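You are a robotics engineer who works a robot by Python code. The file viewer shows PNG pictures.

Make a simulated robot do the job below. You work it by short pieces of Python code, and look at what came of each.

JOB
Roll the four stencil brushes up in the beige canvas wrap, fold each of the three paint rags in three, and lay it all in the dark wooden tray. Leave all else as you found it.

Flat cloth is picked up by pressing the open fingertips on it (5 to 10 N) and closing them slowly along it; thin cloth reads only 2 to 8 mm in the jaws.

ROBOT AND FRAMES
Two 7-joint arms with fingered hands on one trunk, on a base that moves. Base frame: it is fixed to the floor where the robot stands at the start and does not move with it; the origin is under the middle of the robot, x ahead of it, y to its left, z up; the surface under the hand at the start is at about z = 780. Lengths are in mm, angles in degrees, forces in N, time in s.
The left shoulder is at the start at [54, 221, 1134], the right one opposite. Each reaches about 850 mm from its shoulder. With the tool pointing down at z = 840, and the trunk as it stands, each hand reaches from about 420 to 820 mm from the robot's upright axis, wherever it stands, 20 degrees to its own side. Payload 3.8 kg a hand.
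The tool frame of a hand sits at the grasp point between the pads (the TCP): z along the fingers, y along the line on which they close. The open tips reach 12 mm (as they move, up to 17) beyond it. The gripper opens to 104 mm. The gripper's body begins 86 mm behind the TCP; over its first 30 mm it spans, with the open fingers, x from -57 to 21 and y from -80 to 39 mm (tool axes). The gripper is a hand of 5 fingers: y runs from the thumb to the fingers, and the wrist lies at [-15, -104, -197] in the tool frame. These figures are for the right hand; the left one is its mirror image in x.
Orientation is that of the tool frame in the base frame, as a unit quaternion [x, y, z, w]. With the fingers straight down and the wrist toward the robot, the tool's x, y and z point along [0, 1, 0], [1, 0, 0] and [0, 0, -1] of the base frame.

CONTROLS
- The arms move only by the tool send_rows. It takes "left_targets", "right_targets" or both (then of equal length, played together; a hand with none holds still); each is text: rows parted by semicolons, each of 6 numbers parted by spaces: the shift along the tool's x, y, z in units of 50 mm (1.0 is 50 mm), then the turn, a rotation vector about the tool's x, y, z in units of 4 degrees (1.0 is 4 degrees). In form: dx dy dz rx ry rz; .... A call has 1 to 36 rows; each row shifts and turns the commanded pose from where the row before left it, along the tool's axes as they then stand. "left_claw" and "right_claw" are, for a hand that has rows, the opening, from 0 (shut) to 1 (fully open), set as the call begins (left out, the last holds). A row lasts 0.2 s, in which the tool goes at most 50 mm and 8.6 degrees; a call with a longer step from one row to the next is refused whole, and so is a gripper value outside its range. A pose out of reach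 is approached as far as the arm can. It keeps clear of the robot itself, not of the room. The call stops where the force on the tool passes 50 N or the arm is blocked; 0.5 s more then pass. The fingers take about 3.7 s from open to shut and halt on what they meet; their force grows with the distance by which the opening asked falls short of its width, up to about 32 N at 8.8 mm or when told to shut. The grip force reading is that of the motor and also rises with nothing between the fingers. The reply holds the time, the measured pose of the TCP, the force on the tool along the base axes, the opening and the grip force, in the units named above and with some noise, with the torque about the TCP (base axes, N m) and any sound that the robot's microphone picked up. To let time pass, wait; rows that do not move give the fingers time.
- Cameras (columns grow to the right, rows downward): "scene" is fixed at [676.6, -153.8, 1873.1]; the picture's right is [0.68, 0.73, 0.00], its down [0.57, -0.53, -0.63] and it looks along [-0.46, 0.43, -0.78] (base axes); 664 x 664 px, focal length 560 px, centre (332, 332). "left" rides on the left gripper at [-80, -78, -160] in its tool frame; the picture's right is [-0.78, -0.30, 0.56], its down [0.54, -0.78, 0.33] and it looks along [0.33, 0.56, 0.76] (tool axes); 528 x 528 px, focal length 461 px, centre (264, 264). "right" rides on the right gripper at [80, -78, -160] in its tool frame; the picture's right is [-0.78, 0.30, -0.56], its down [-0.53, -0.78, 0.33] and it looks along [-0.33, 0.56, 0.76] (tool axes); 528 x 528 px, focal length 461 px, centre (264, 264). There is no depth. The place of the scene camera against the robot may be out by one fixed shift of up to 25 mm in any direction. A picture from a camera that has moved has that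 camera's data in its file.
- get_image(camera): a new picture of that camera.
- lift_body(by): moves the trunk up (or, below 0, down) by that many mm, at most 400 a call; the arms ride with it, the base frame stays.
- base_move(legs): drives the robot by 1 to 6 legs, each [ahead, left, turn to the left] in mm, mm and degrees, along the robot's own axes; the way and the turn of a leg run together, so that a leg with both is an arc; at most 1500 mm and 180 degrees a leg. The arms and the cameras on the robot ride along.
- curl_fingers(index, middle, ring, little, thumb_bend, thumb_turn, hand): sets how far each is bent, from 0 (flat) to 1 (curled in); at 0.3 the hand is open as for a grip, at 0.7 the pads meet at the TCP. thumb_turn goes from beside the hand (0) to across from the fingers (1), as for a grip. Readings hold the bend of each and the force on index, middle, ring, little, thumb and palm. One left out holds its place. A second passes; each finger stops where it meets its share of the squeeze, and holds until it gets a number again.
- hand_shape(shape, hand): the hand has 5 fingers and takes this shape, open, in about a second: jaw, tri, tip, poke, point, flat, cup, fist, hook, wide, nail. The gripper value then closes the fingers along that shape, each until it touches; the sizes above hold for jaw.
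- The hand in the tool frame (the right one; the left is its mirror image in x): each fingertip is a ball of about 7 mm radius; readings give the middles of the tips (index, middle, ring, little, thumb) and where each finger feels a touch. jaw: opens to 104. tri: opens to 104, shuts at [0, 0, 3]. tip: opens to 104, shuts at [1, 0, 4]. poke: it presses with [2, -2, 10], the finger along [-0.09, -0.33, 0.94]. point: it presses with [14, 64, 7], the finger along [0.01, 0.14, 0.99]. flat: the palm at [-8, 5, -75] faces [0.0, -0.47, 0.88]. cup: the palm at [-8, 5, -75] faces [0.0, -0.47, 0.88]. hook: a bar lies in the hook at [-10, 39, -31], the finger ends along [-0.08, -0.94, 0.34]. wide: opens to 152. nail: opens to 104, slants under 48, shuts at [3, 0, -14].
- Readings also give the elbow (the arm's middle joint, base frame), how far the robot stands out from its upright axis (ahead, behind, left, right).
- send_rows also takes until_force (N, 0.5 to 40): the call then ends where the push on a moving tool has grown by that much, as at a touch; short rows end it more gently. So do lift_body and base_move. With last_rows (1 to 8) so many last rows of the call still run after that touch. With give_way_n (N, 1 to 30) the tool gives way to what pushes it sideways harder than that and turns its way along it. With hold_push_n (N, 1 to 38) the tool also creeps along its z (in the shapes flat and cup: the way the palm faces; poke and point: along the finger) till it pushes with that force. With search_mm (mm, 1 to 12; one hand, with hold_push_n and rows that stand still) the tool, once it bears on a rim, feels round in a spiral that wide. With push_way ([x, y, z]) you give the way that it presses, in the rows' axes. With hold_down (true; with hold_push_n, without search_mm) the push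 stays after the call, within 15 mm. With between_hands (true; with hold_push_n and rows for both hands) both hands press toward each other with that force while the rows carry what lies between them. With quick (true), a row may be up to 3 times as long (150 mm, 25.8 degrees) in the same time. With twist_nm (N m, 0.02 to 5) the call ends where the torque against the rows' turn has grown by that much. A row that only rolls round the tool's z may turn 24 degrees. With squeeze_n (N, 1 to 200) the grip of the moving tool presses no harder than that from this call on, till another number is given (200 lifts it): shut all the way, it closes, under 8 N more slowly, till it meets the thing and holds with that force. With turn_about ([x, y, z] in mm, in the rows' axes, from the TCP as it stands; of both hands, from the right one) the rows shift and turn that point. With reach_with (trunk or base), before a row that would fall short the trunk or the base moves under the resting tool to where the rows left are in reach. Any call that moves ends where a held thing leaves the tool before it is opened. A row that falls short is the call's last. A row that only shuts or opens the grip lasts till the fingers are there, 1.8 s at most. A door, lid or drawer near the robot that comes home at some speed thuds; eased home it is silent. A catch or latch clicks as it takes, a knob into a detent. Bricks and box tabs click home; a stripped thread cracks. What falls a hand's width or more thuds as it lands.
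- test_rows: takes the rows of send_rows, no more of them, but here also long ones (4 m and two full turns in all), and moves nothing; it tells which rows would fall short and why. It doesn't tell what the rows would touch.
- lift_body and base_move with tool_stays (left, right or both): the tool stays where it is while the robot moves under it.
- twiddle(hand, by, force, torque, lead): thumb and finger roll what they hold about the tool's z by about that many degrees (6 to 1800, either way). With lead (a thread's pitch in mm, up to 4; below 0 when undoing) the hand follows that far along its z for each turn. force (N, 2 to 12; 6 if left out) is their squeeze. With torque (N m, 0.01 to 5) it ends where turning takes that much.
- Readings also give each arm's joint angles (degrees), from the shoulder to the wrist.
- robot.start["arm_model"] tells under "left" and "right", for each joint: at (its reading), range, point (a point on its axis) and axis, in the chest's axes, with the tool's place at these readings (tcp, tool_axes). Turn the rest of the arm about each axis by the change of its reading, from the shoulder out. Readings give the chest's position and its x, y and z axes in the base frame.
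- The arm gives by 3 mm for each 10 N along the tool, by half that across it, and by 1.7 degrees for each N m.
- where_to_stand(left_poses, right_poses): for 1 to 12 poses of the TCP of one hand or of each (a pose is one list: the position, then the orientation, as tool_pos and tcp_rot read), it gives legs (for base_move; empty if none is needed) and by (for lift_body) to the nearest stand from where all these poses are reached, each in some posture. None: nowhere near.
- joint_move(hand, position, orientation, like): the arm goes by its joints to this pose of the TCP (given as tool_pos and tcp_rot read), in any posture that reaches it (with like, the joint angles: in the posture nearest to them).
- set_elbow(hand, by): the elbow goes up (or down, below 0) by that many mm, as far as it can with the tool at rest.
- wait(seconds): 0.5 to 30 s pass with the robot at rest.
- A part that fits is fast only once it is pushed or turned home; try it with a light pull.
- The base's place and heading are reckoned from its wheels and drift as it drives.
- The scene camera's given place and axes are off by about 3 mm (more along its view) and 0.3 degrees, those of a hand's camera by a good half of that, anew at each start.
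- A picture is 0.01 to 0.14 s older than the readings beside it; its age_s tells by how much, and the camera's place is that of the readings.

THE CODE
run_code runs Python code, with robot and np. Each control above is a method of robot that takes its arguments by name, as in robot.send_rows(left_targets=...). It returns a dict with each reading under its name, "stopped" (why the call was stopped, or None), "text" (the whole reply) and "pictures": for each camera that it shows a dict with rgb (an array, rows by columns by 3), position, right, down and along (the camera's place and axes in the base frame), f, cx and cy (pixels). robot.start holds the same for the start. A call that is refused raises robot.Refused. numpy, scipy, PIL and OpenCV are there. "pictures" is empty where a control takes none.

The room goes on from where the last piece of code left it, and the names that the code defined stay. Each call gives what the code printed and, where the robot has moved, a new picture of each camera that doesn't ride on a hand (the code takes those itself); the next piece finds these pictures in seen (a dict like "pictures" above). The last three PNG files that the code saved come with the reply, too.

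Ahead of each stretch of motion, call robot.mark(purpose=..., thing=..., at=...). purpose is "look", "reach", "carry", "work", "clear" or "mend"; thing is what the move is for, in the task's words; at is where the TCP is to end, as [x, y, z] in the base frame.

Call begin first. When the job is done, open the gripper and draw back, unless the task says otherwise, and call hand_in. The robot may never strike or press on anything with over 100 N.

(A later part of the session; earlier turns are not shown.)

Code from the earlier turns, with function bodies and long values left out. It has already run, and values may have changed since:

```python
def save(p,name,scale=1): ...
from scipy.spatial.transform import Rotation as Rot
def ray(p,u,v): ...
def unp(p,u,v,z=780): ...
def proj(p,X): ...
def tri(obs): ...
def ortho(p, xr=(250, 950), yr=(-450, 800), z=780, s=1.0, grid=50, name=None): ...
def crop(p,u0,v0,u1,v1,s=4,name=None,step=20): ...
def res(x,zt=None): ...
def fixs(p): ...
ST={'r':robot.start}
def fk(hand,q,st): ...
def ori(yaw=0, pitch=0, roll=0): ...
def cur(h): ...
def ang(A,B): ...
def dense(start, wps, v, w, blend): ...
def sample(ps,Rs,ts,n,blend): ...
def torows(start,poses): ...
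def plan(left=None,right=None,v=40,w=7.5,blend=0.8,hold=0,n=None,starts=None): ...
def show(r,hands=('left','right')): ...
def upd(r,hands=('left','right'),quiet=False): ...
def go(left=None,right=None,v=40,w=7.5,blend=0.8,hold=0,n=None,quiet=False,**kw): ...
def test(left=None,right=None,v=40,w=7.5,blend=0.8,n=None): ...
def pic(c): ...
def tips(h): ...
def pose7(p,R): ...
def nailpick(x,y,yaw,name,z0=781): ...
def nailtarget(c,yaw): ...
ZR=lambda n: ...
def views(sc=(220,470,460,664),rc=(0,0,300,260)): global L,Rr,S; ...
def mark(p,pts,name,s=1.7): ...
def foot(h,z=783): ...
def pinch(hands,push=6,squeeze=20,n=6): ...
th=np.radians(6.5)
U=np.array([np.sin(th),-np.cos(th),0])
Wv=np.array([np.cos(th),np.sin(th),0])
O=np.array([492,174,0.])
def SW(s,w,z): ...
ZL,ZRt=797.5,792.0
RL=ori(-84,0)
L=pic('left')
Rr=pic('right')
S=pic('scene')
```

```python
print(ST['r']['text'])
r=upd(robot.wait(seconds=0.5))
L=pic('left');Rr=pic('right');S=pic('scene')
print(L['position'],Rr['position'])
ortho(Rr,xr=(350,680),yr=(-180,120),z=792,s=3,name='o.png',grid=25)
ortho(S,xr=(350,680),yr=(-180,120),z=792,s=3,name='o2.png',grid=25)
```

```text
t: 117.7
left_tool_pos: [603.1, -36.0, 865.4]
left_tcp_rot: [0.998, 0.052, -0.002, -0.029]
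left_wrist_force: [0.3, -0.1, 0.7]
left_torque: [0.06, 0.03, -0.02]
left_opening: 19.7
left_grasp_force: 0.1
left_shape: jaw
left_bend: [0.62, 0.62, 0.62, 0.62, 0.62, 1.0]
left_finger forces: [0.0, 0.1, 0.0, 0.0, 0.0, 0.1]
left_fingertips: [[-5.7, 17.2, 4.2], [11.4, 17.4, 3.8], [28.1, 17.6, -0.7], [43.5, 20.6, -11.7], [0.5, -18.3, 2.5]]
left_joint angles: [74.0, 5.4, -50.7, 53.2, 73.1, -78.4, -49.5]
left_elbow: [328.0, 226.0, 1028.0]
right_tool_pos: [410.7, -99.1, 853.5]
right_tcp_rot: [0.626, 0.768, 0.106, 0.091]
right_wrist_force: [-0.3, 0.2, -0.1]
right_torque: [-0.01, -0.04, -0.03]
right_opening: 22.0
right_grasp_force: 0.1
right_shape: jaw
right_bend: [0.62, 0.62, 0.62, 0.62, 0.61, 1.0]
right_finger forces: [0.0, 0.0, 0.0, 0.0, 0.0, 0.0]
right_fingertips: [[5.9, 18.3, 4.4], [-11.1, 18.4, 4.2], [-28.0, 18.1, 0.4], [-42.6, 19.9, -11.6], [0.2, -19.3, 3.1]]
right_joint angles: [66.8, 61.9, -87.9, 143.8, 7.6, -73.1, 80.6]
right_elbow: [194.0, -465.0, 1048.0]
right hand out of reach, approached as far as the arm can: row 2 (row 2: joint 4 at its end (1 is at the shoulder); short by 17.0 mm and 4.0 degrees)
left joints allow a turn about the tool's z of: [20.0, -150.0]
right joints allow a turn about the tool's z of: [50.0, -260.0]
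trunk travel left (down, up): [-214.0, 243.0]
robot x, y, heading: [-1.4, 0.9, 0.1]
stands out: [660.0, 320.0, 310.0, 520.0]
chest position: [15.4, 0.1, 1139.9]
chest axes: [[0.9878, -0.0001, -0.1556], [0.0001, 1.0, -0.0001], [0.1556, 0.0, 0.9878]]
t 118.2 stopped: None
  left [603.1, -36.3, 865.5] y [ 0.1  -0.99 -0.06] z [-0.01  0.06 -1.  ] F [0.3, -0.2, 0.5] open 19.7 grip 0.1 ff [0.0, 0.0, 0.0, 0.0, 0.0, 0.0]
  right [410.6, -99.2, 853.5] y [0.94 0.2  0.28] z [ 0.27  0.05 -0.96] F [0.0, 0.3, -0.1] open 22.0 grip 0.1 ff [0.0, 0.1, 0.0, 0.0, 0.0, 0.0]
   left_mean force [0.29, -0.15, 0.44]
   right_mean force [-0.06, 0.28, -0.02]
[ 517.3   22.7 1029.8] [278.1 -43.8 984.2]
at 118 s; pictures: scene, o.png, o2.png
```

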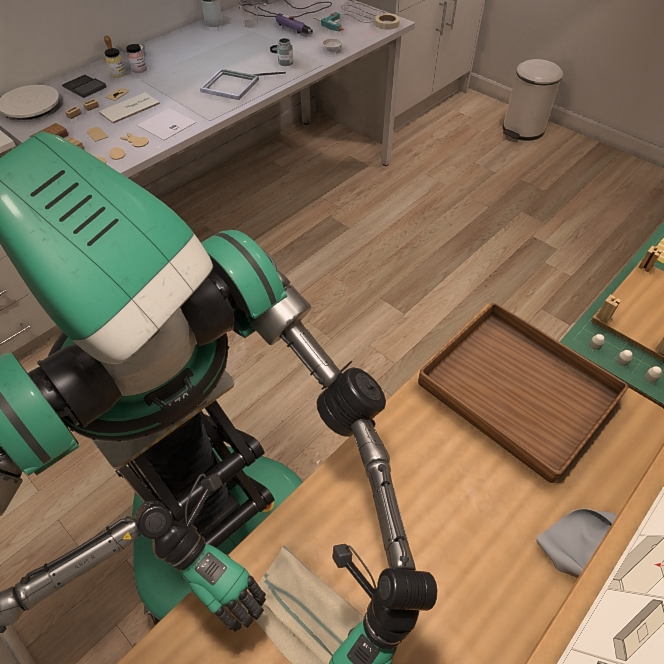

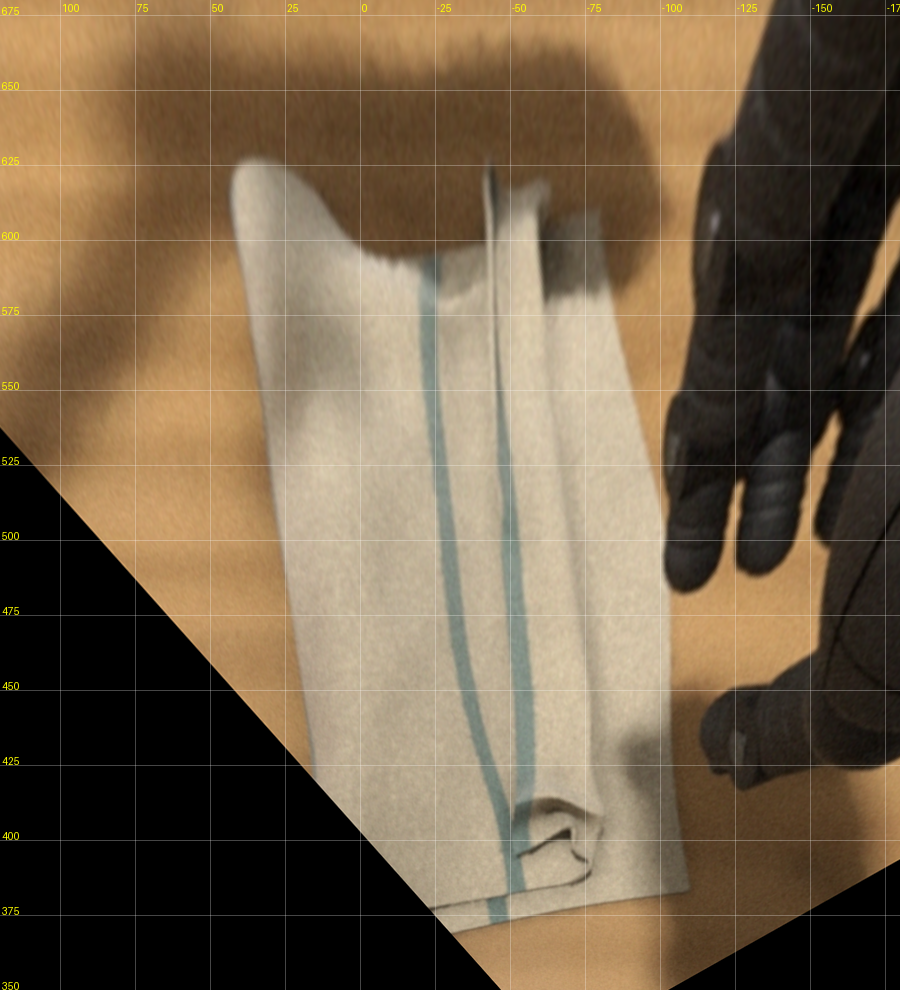

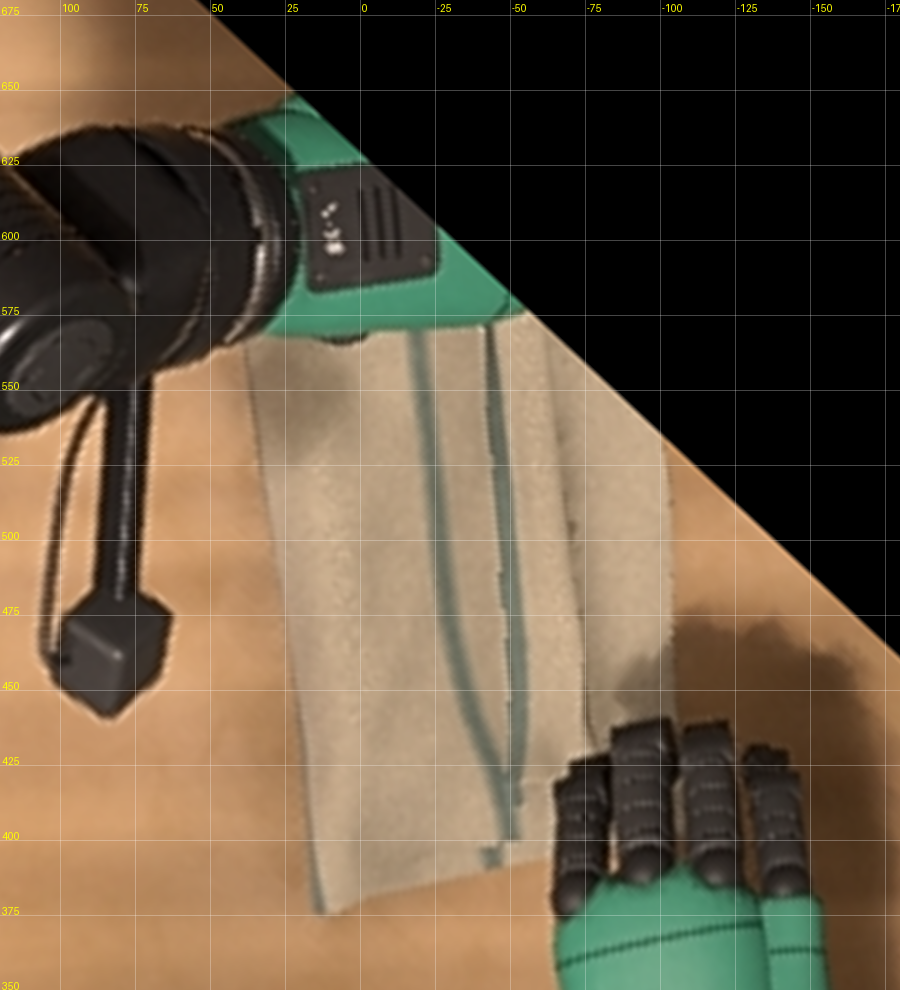

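```python
def show(r,hands=('left','right')):
    print('t',r.get('t'),'stopped:',r.get('stopped'))
    for h in hands:
        R=Rot.from_quat(r[h+'_tcp_rot']).as_matrix()
        print(' ',h,r[h+'_tool_pos'],'y',R[:,1].round(2),'z',R[:,2].round(2),'F',r.get(h+'_mean force',r[h+'_wrist_force']),'open',r[h+'_opening'],'grip',r[h+'_grasp_force'])
def upd(r,hands=('left','right'),quiet=False):
    ST['r']=r
    if not quiet: show(r,hands)
    elif r.get('stopped'): print('stopped:',r['stopped'])
    for ln in r['text'].split('\n'):
        if any(w in ln for w in ('reach','short','sound','heard','bump','thud','blocked')) and not ln.startswith('stopped'): print('  !!',ln)
    return r
robot.mark(purpose='reach',thing='bundle in the canvas wrap',at=SW(190,0,745).round().tolist())
r=upd(robot.hand_shape(shape='flat',hand='left'),['left']); print(r['left_fingertips'],r['left_bend'])
RF=ori(-83.5,28)
print((np.array(r['left_fingertips'])@RF.T).round(1), (RF@np.array([8,5,-75])).round(1))
test(left=[(SW(190,0,810),RF),(SW(190,0,745),RF),(SW(60,0,745),RF),(SW(330,0,745),RF)],right=[((540,-220,910),ori(75,10))],v=60,w=15)
```

```text
t 119.1 stopped: None
  left [603.1, -36.5, 865.7] y [ 0.1  -0.99 -0.06] z [-0.01  0.06 -1.  ] F [0.4, -0.4, 0.5] open 96.0 grip 0.1
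[[-10.8, 93.0, -21.3], [10.9, 100.6, -13.3], [32.0, 91.2, -16.6], [54.9, 71.1, -29.6], [-44.3, 53.7, -43.9]] [0.03, 0.05, 0.06, 0.09, 0.73, 0.22]
[[ -2.6 -72.9  62.5]
 [ 20.2 -80.8  59. ]
 [ 40.  -68.6  57.5]
 [ 60.1 -42.4  59.5]
 [-41.  -31.6  64. ]] [ 4.5 31.5 68.6]
every row is in reach
left fingertips at the last pose, as now bent (base frame): [[526.0, -227.0, 808.0], [549.0, -235.0, 804.0], [569.0, -222.0, 803.0], [589.0, -196.0, 806.0], [487.0, -185.0, 810.0]]
right fingertips at the last pose, as now bent (base frame): [[539.0, -201.0, 910.0], [555.0, -205.0, 910.0], [571.0, -210.0, 913.0], [585.0, -214.0, 926.0], [535.0, -238.0, 904.0]]
at 119 s; pictures: scene
```

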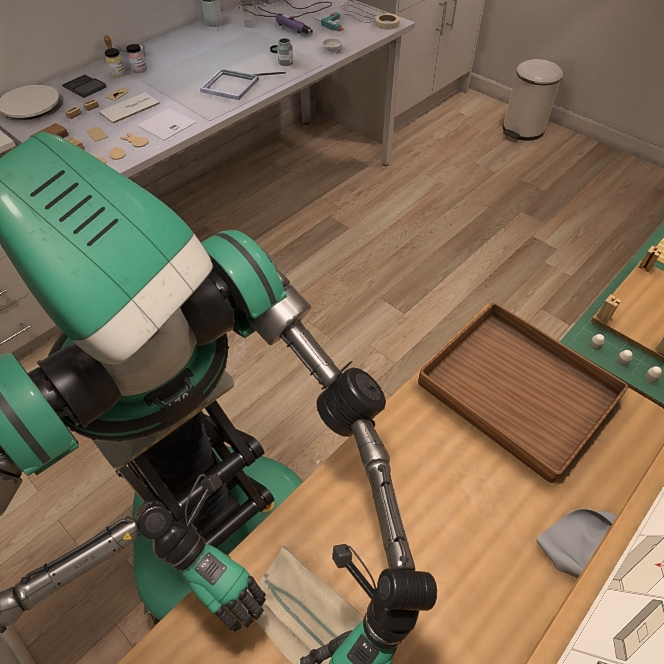

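```python
RF=ori(-83.5,29)
r=go(left=[(SW(183,-10,815),RF),(SW(183,-10,768),RF,15)],right=[((470,-170,890),ori(45,8)),((550,-235,900),ori(78,5))],v=25)
r=go(left=[(SW(183,-10,738),RF)],v=2.5,until_force=1.5)
print(tips('left'),r['left_elbow'],r['left_finger forces'])
L=pic('left');Rr=pic('right');S=pic('scene')
save(Rr,'r.png',2); save(L,'l.png',2)
```

```text
t 121.5 stopped: None
  left [502.2, -9.3, 768.3] y [ 0.1  -0.87  0.48] z [ 0.05 -0.48 -0.88] F [0.4, -0.3, 0.4] open 0.0 grip 0.0
  right [549.7, -235.3, 899.9] y [0.21 0.97 0.09] z [ 0.02  0.09 -1.  ] F [-0.4, 0.1, -0.1] open 22.0 grip 0.2
t 123.8 stopped: stopped in row 9 (left hand): the force on the tool changed by as much as was asked; the commanded pose now lies on the row's line, as far along as the tool got
  left [503.4, -9.1, 752.5] y [ 0.1  -0.87  0.48] z [ 0.05 -0.48 -0.88] F [0.2, 0.0, 0.3] open 0.0 grip 0.0
[[499.1 -81.9 821.1]
 [523.8 -90.9 820.5]
 [543.  -78.7 820.4]
 [563.6 -50.6 820.2]
 [465.7 -41.3 821.8]] [197.1, 311.7, 894.1] [0.1, 0.0, 0.1, 0.1, 0.0, 0.0]
at 124 s; pictures: scene, r.png, l.png
```

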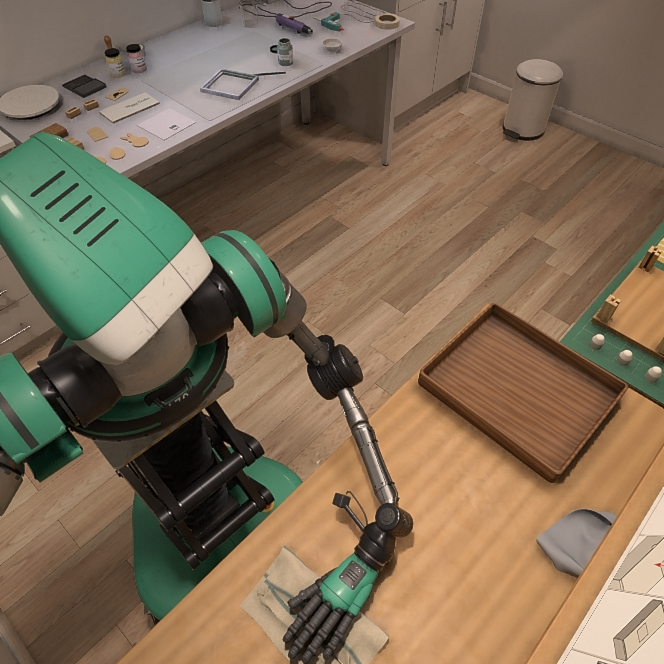

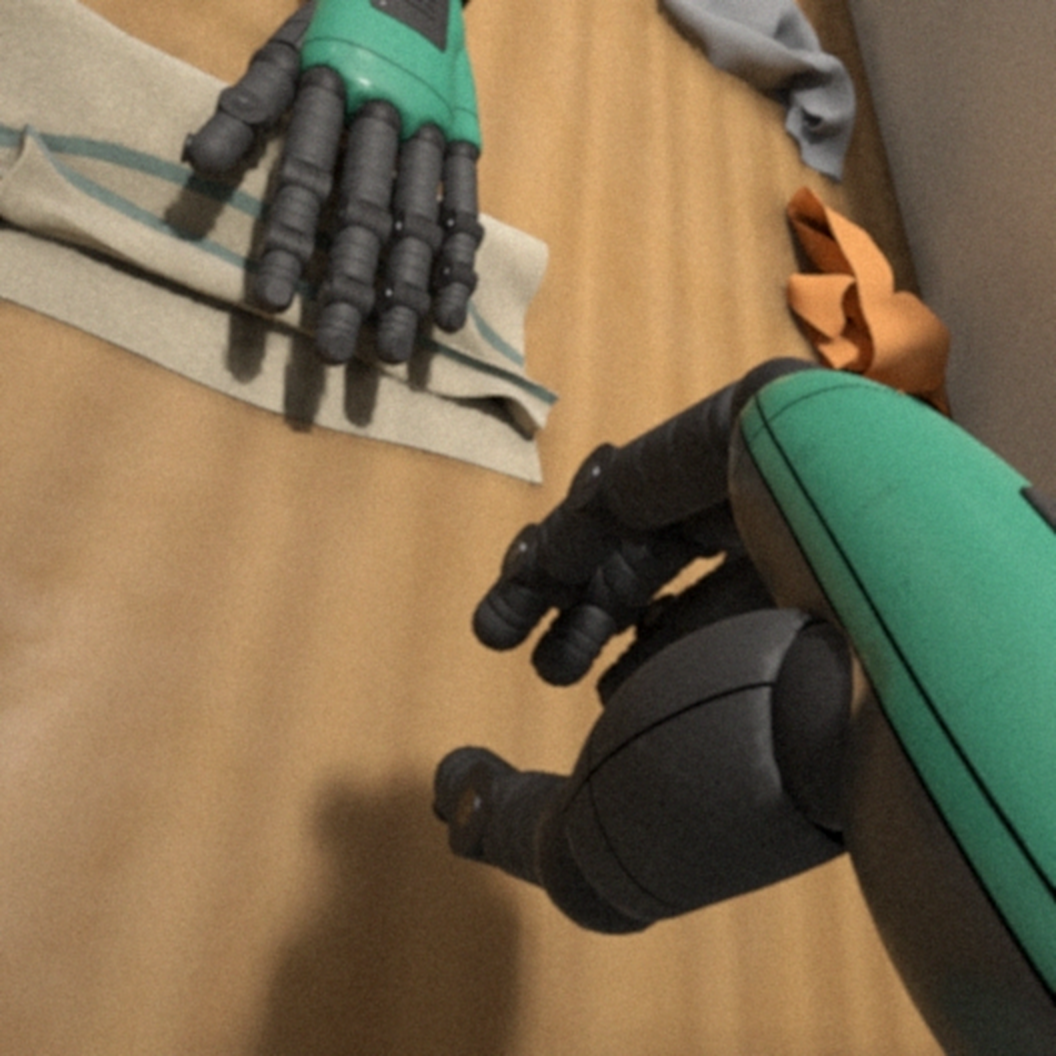

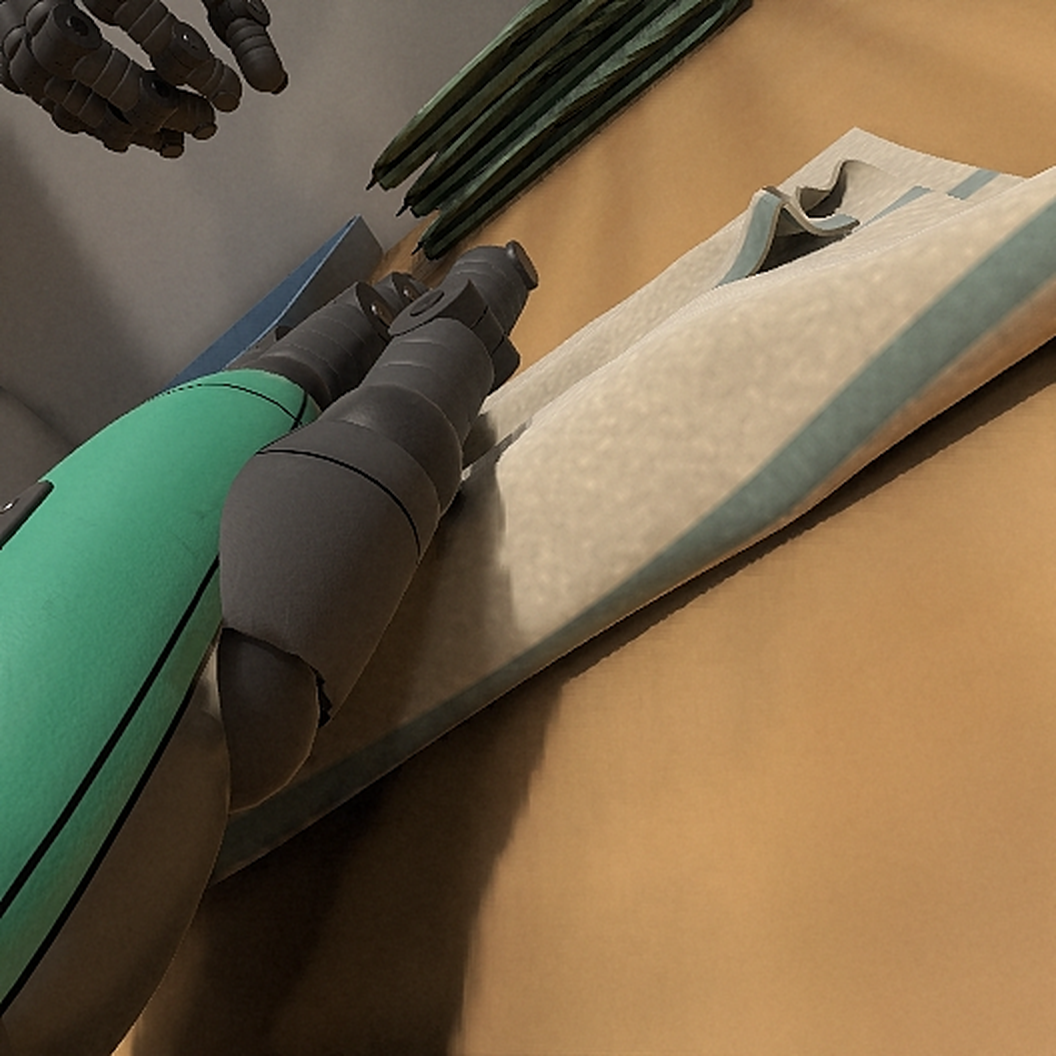

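```python
R_a=Rr
robot.mark(purpose='work',thing='canvas wrap: roll the bundle back to shorten the flap',at=SW(143,-10,750).round().tolist())
p,R=cur('left')
r=go(left=[(p-U*40,R)],v=5,hold_push_n=1.5)
L=pic('left');Rr=pic('right');S=pic('scene')
crop(Rr,0,0,320,280,3.2,'r.png',step=0); save(L,'l.png',1.6); ortho(S,xr=(350,680),yr=(-180,150),z=792,s=2.5,name='o2.png',grid=25)
```

```text
t 125.9 stopped: None
  left [498.7, 30.9, 748.1] y [ 0.1  -0.87  0.48] z [ 0.05 -0.48 -0.88] F [0.7, -0.2, 0.3] open 0.0 grip 0.2
at 126 s; pictures: scene, r.png, l.png, o2.png
```

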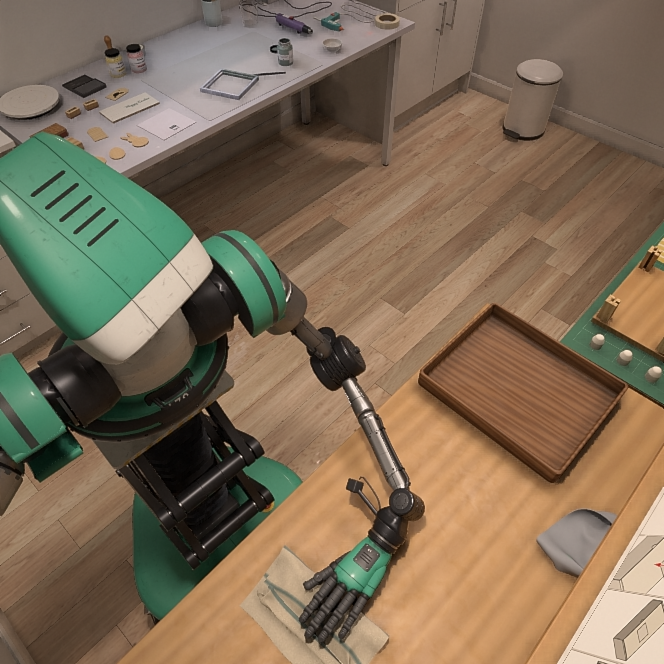

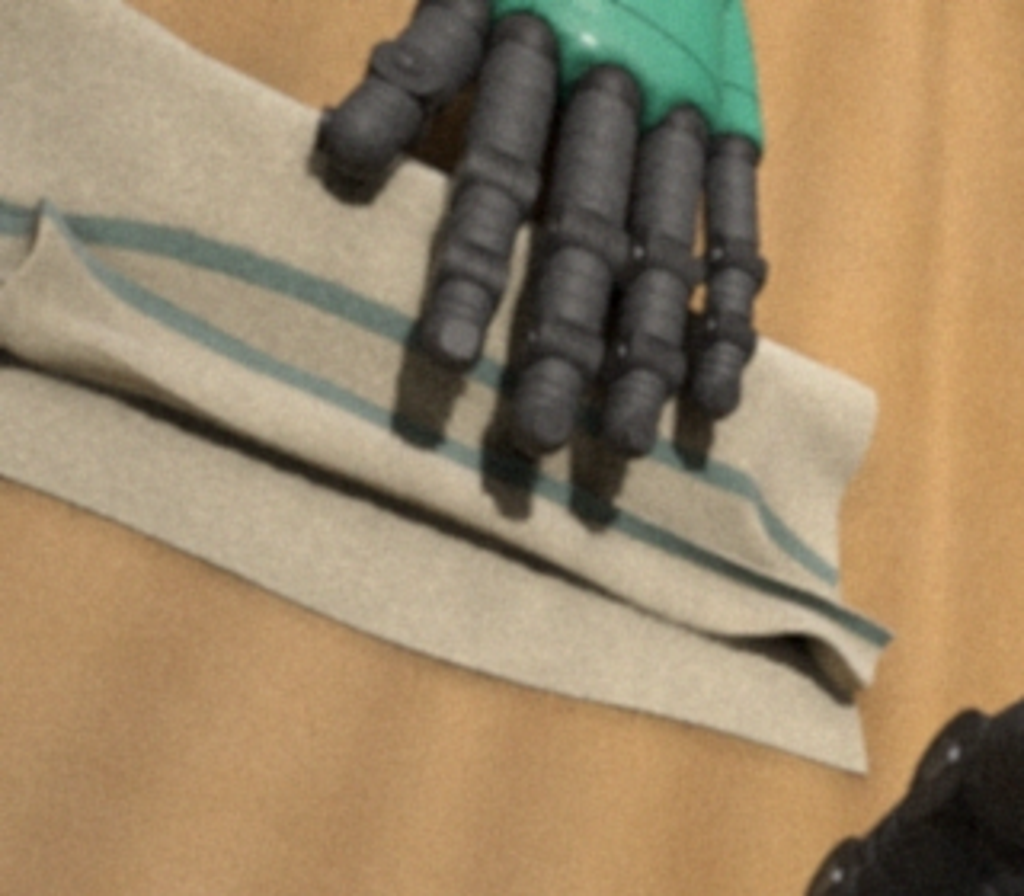

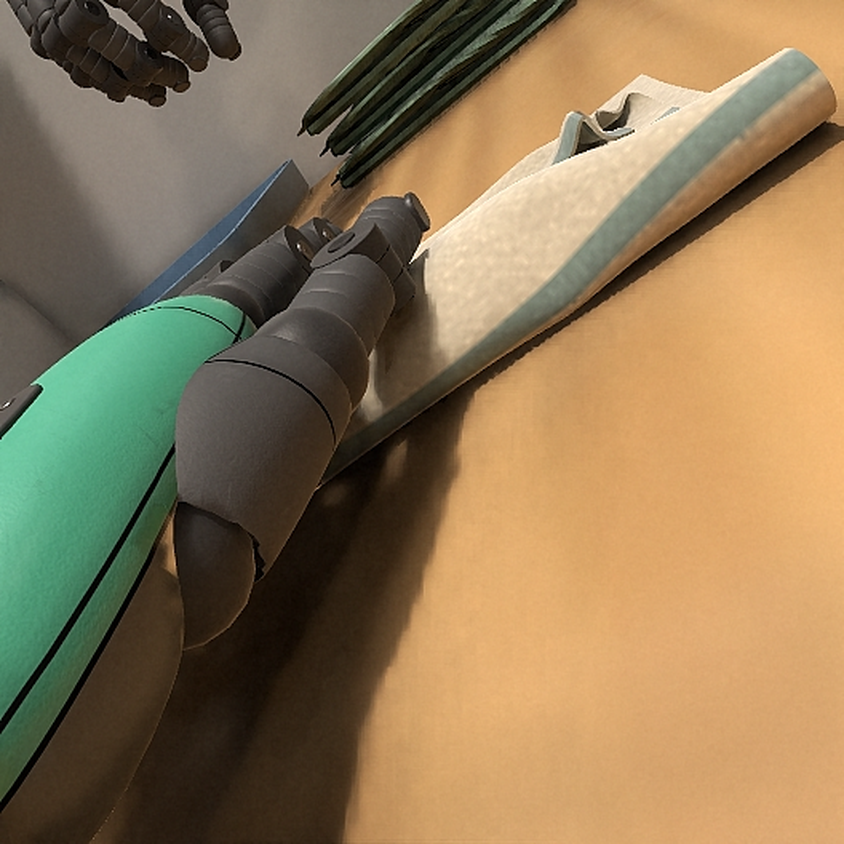

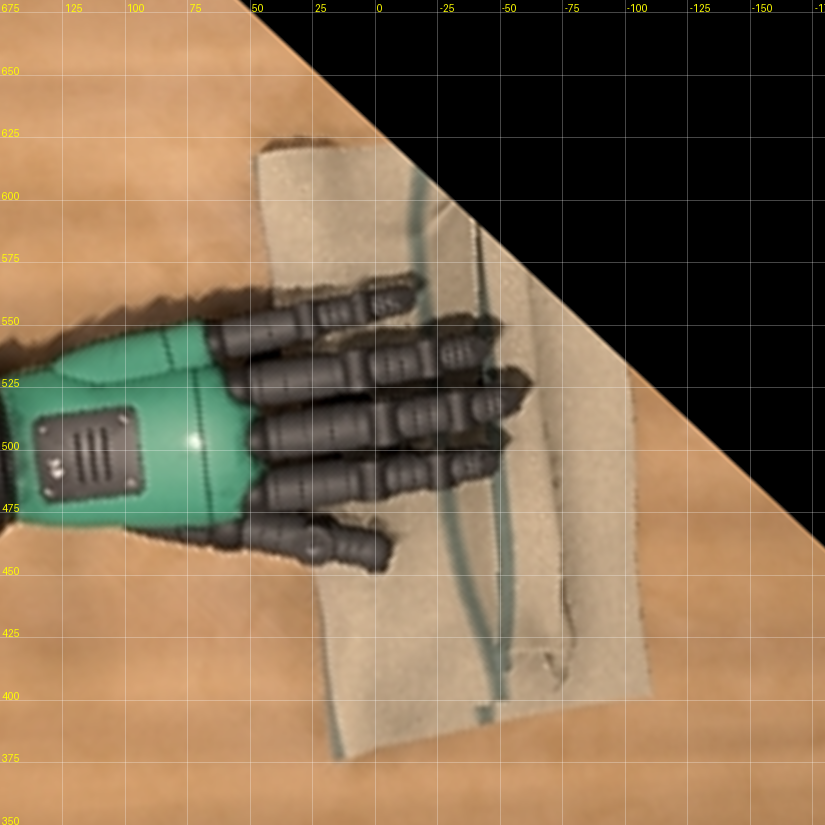

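```python
p,R=cur('left')
r=go(left=[(p+U*18+[0,0,-2],R)],v=9,quiet=True)
p,R=cur('left')
r=go(left=[(p+[0,0,-14],R)],v=2,until_force=2.5)
print(r['left_finger forces'])
p,R=cur('left')
r=go(left=[(p-U*40,R)],v=5,hold_push_n=3)
print(r['left_finger forces'])
L=pic('left');Rr=pic('right');S=pic('scene')
crop(Rr,0,0,320,280,3.2,'r.png',step=0); ortho(S,xr=(350,680),yr=(-180,150),z=792,s=2.5,name='o2.png',grid=25)
```

```text
t 128.6 stopped: stopped in row 6 (left hand): the force on the tool changed by as much as was asked; the commanded pose now lies on the row's line, as far along as the tool got
  left [500.9, 12.3, 739.2] y [ 0.1  -0.87  0.48] z [ 0.05 -0.48 -0.88] F [0.2, -0.1, 1.6] open 0.0 grip 0.1
[0.0, 0.0, 0.0, 0.0, 0.0, 0.0]
t 130.7 stopped: None
  left [495.4, 52.2, 738.3] y [ 0.1  -0.87  0.48] z [ 0.05 -0.48 -0.87] F [0.2, -0.7, 2.6] open 0.0 grip 0.1
[0.0, 0.0, 0.1, 0.0, 0.1, 0.0]
at 132 s; pictures: scene, r.png, o2.png
```

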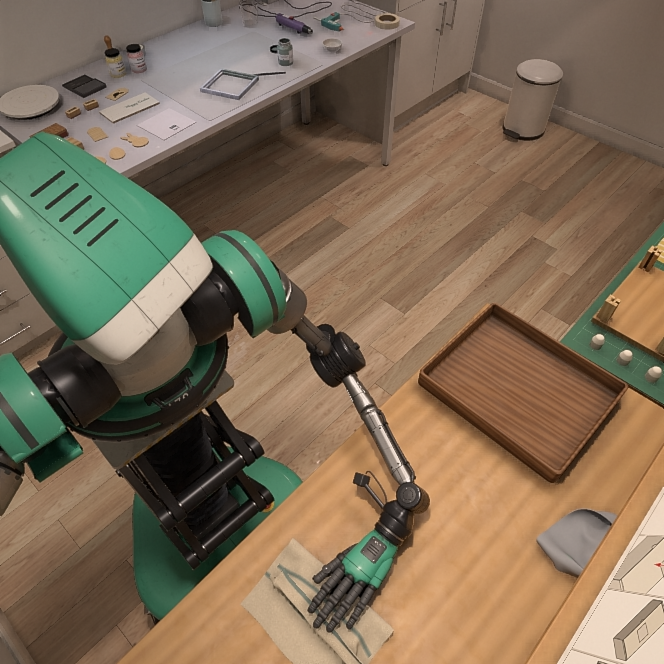

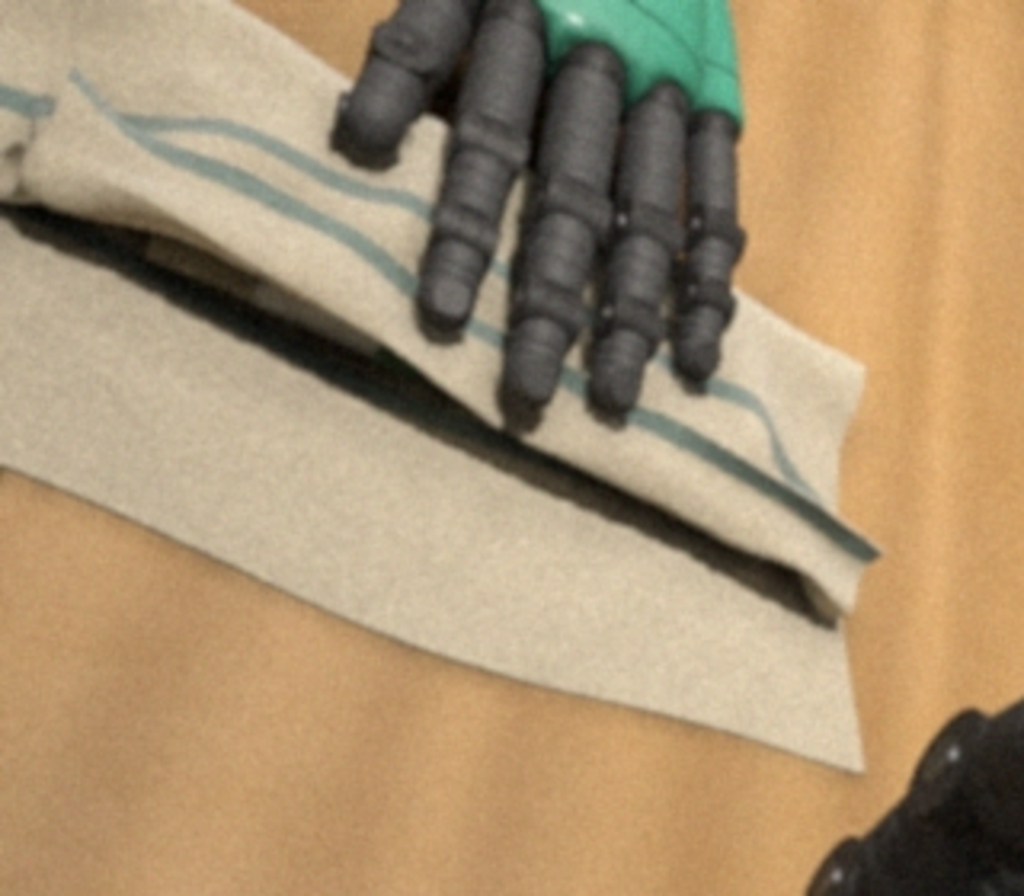

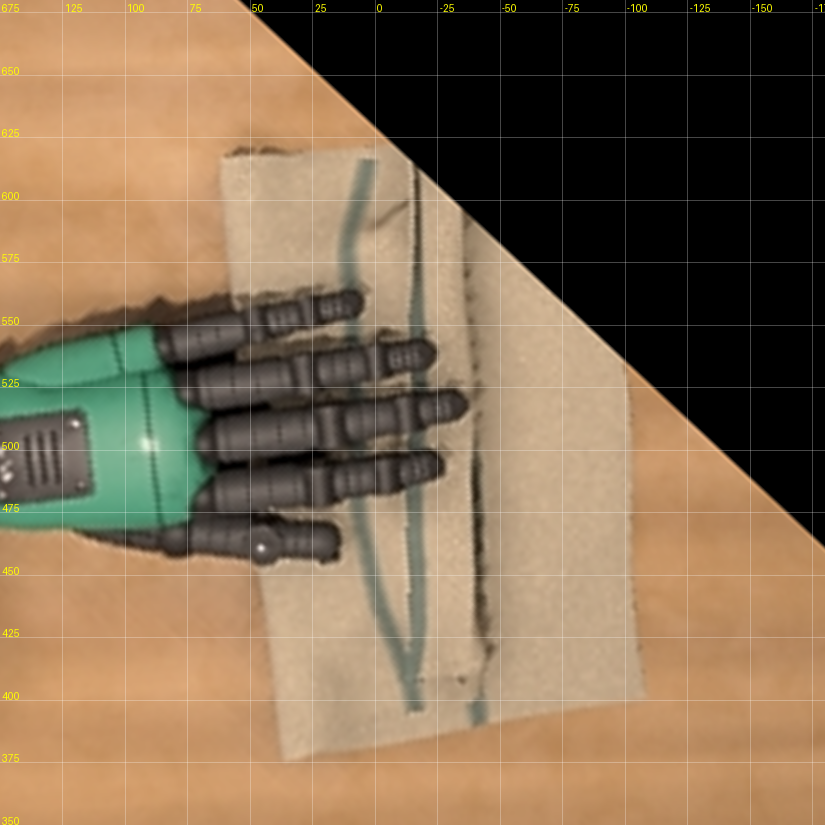

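```python
p,R=cur('left')
r=go(left=[(p-U*78+[0,0,-1],R)],v=6)
print(r['left_wrist_force'])
p,R=cur('left')
r=go(left=[(p+[0,0,50]-U*10,ori(-83.5,20))],v=15,quiet=True)
L=pic('left');Rr=pic('right');S=pic('scene')
crop(Rr,0,0,320,280,3.2,'r.png',step=0); ortho(S,xr=(350,680),yr=(-150,180),z=792,s=3,name='o2.png',grid=25); save(L,'l.png',1.6)
```

```text
t 135.1 stopped: None
  left [487.5, 129.3, 737.6] y [ 0.1  -0.87  0.49] z [ 0.06 -0.49 -0.87] F [0.4, -0.7, 3.5] open 96.0 grip 0.1
[0.4, -0.7, 3.5]
at 137 s; pictures: scene, r.png, o2.png, l.png
```

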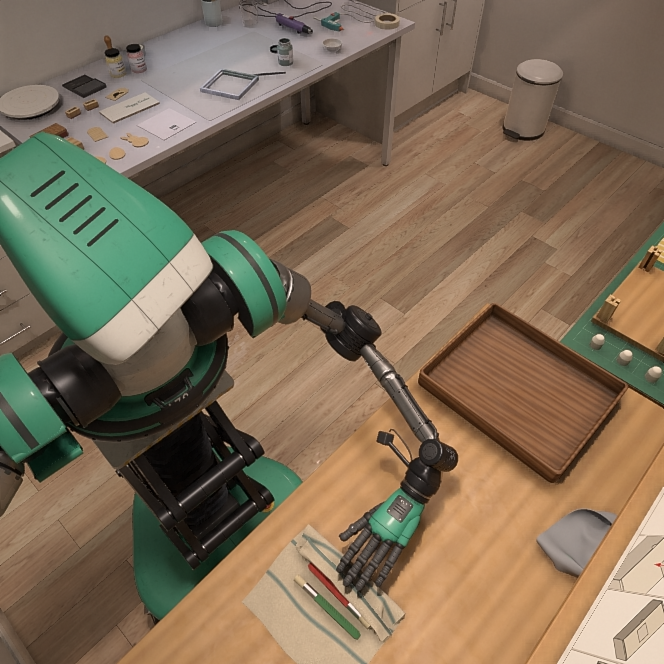

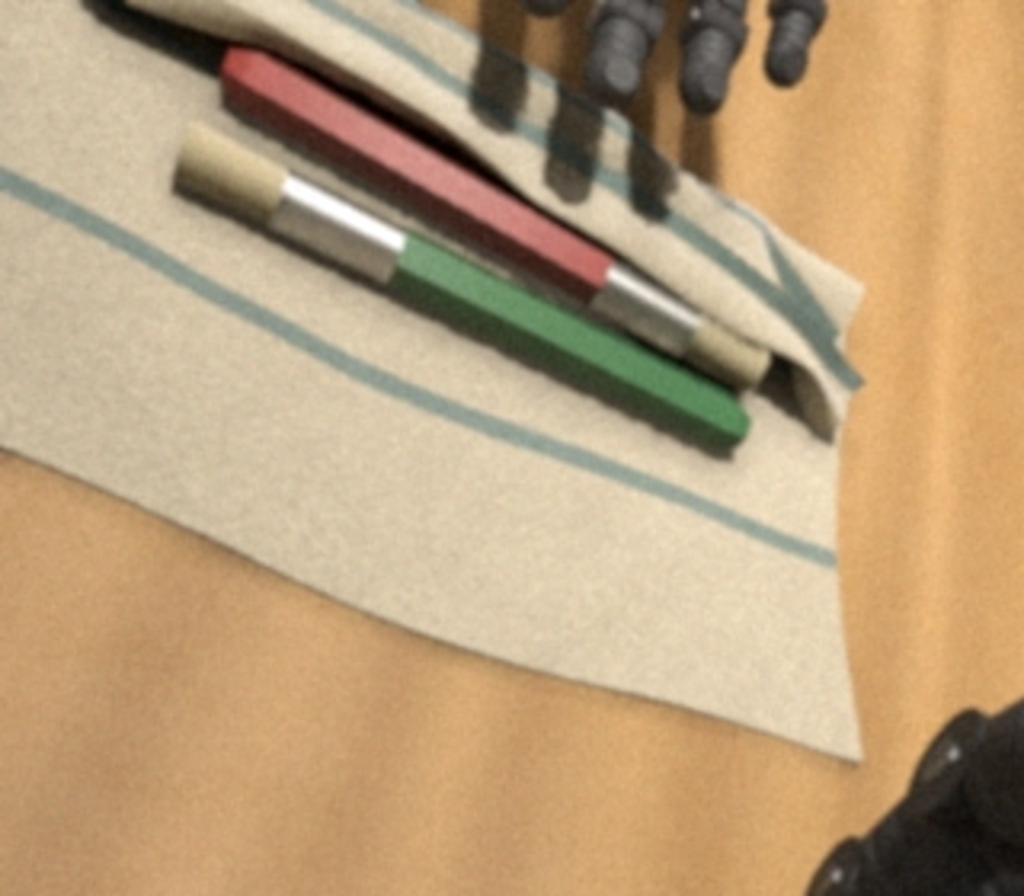

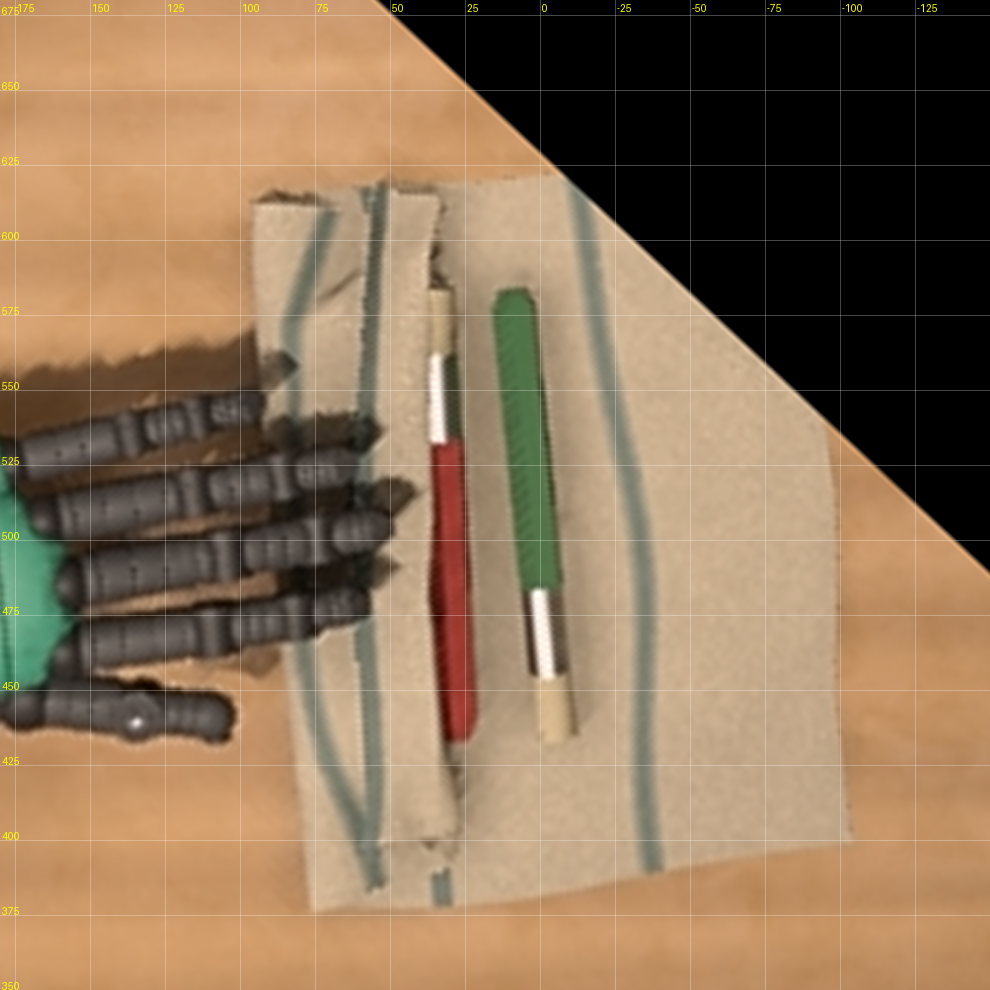

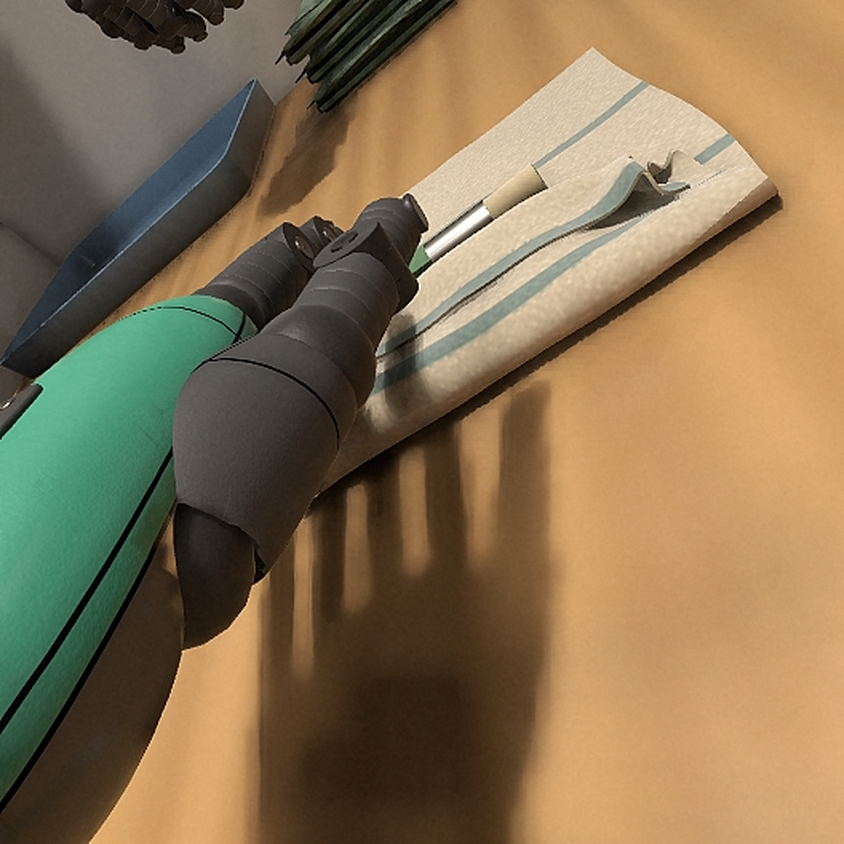

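```python
print('green R',unp(Rr,180/3.2,152/3.2,789).round(1),unp(Rr,742/3.2,432/3.2,789).round(1))
print('red R',unp(Rr,228/3.2,72/3.2,789).round(1),unp(Rr,765/3.2,368/3.2,789).round(1))
print('corner R',unp(Rr,862/3.2,762/3.2,782).round(1))
crop(S,270,510,420,660,8,'s.png',step=10); crop(L,340,50,510,170,7,'l.png',step=10); crop(Rr,200,50,300,160,9,'r.png',step=10)
```

```text
green R [424.4  -8.6 789. ] [573.4   6.4 789. ]
red R [425.1  24.7 789. ] [577.2  36.  789. ]
corner R [627.6 -76.8 782. ]
at 137 s; pictures: s.png, l.png, r.png
```

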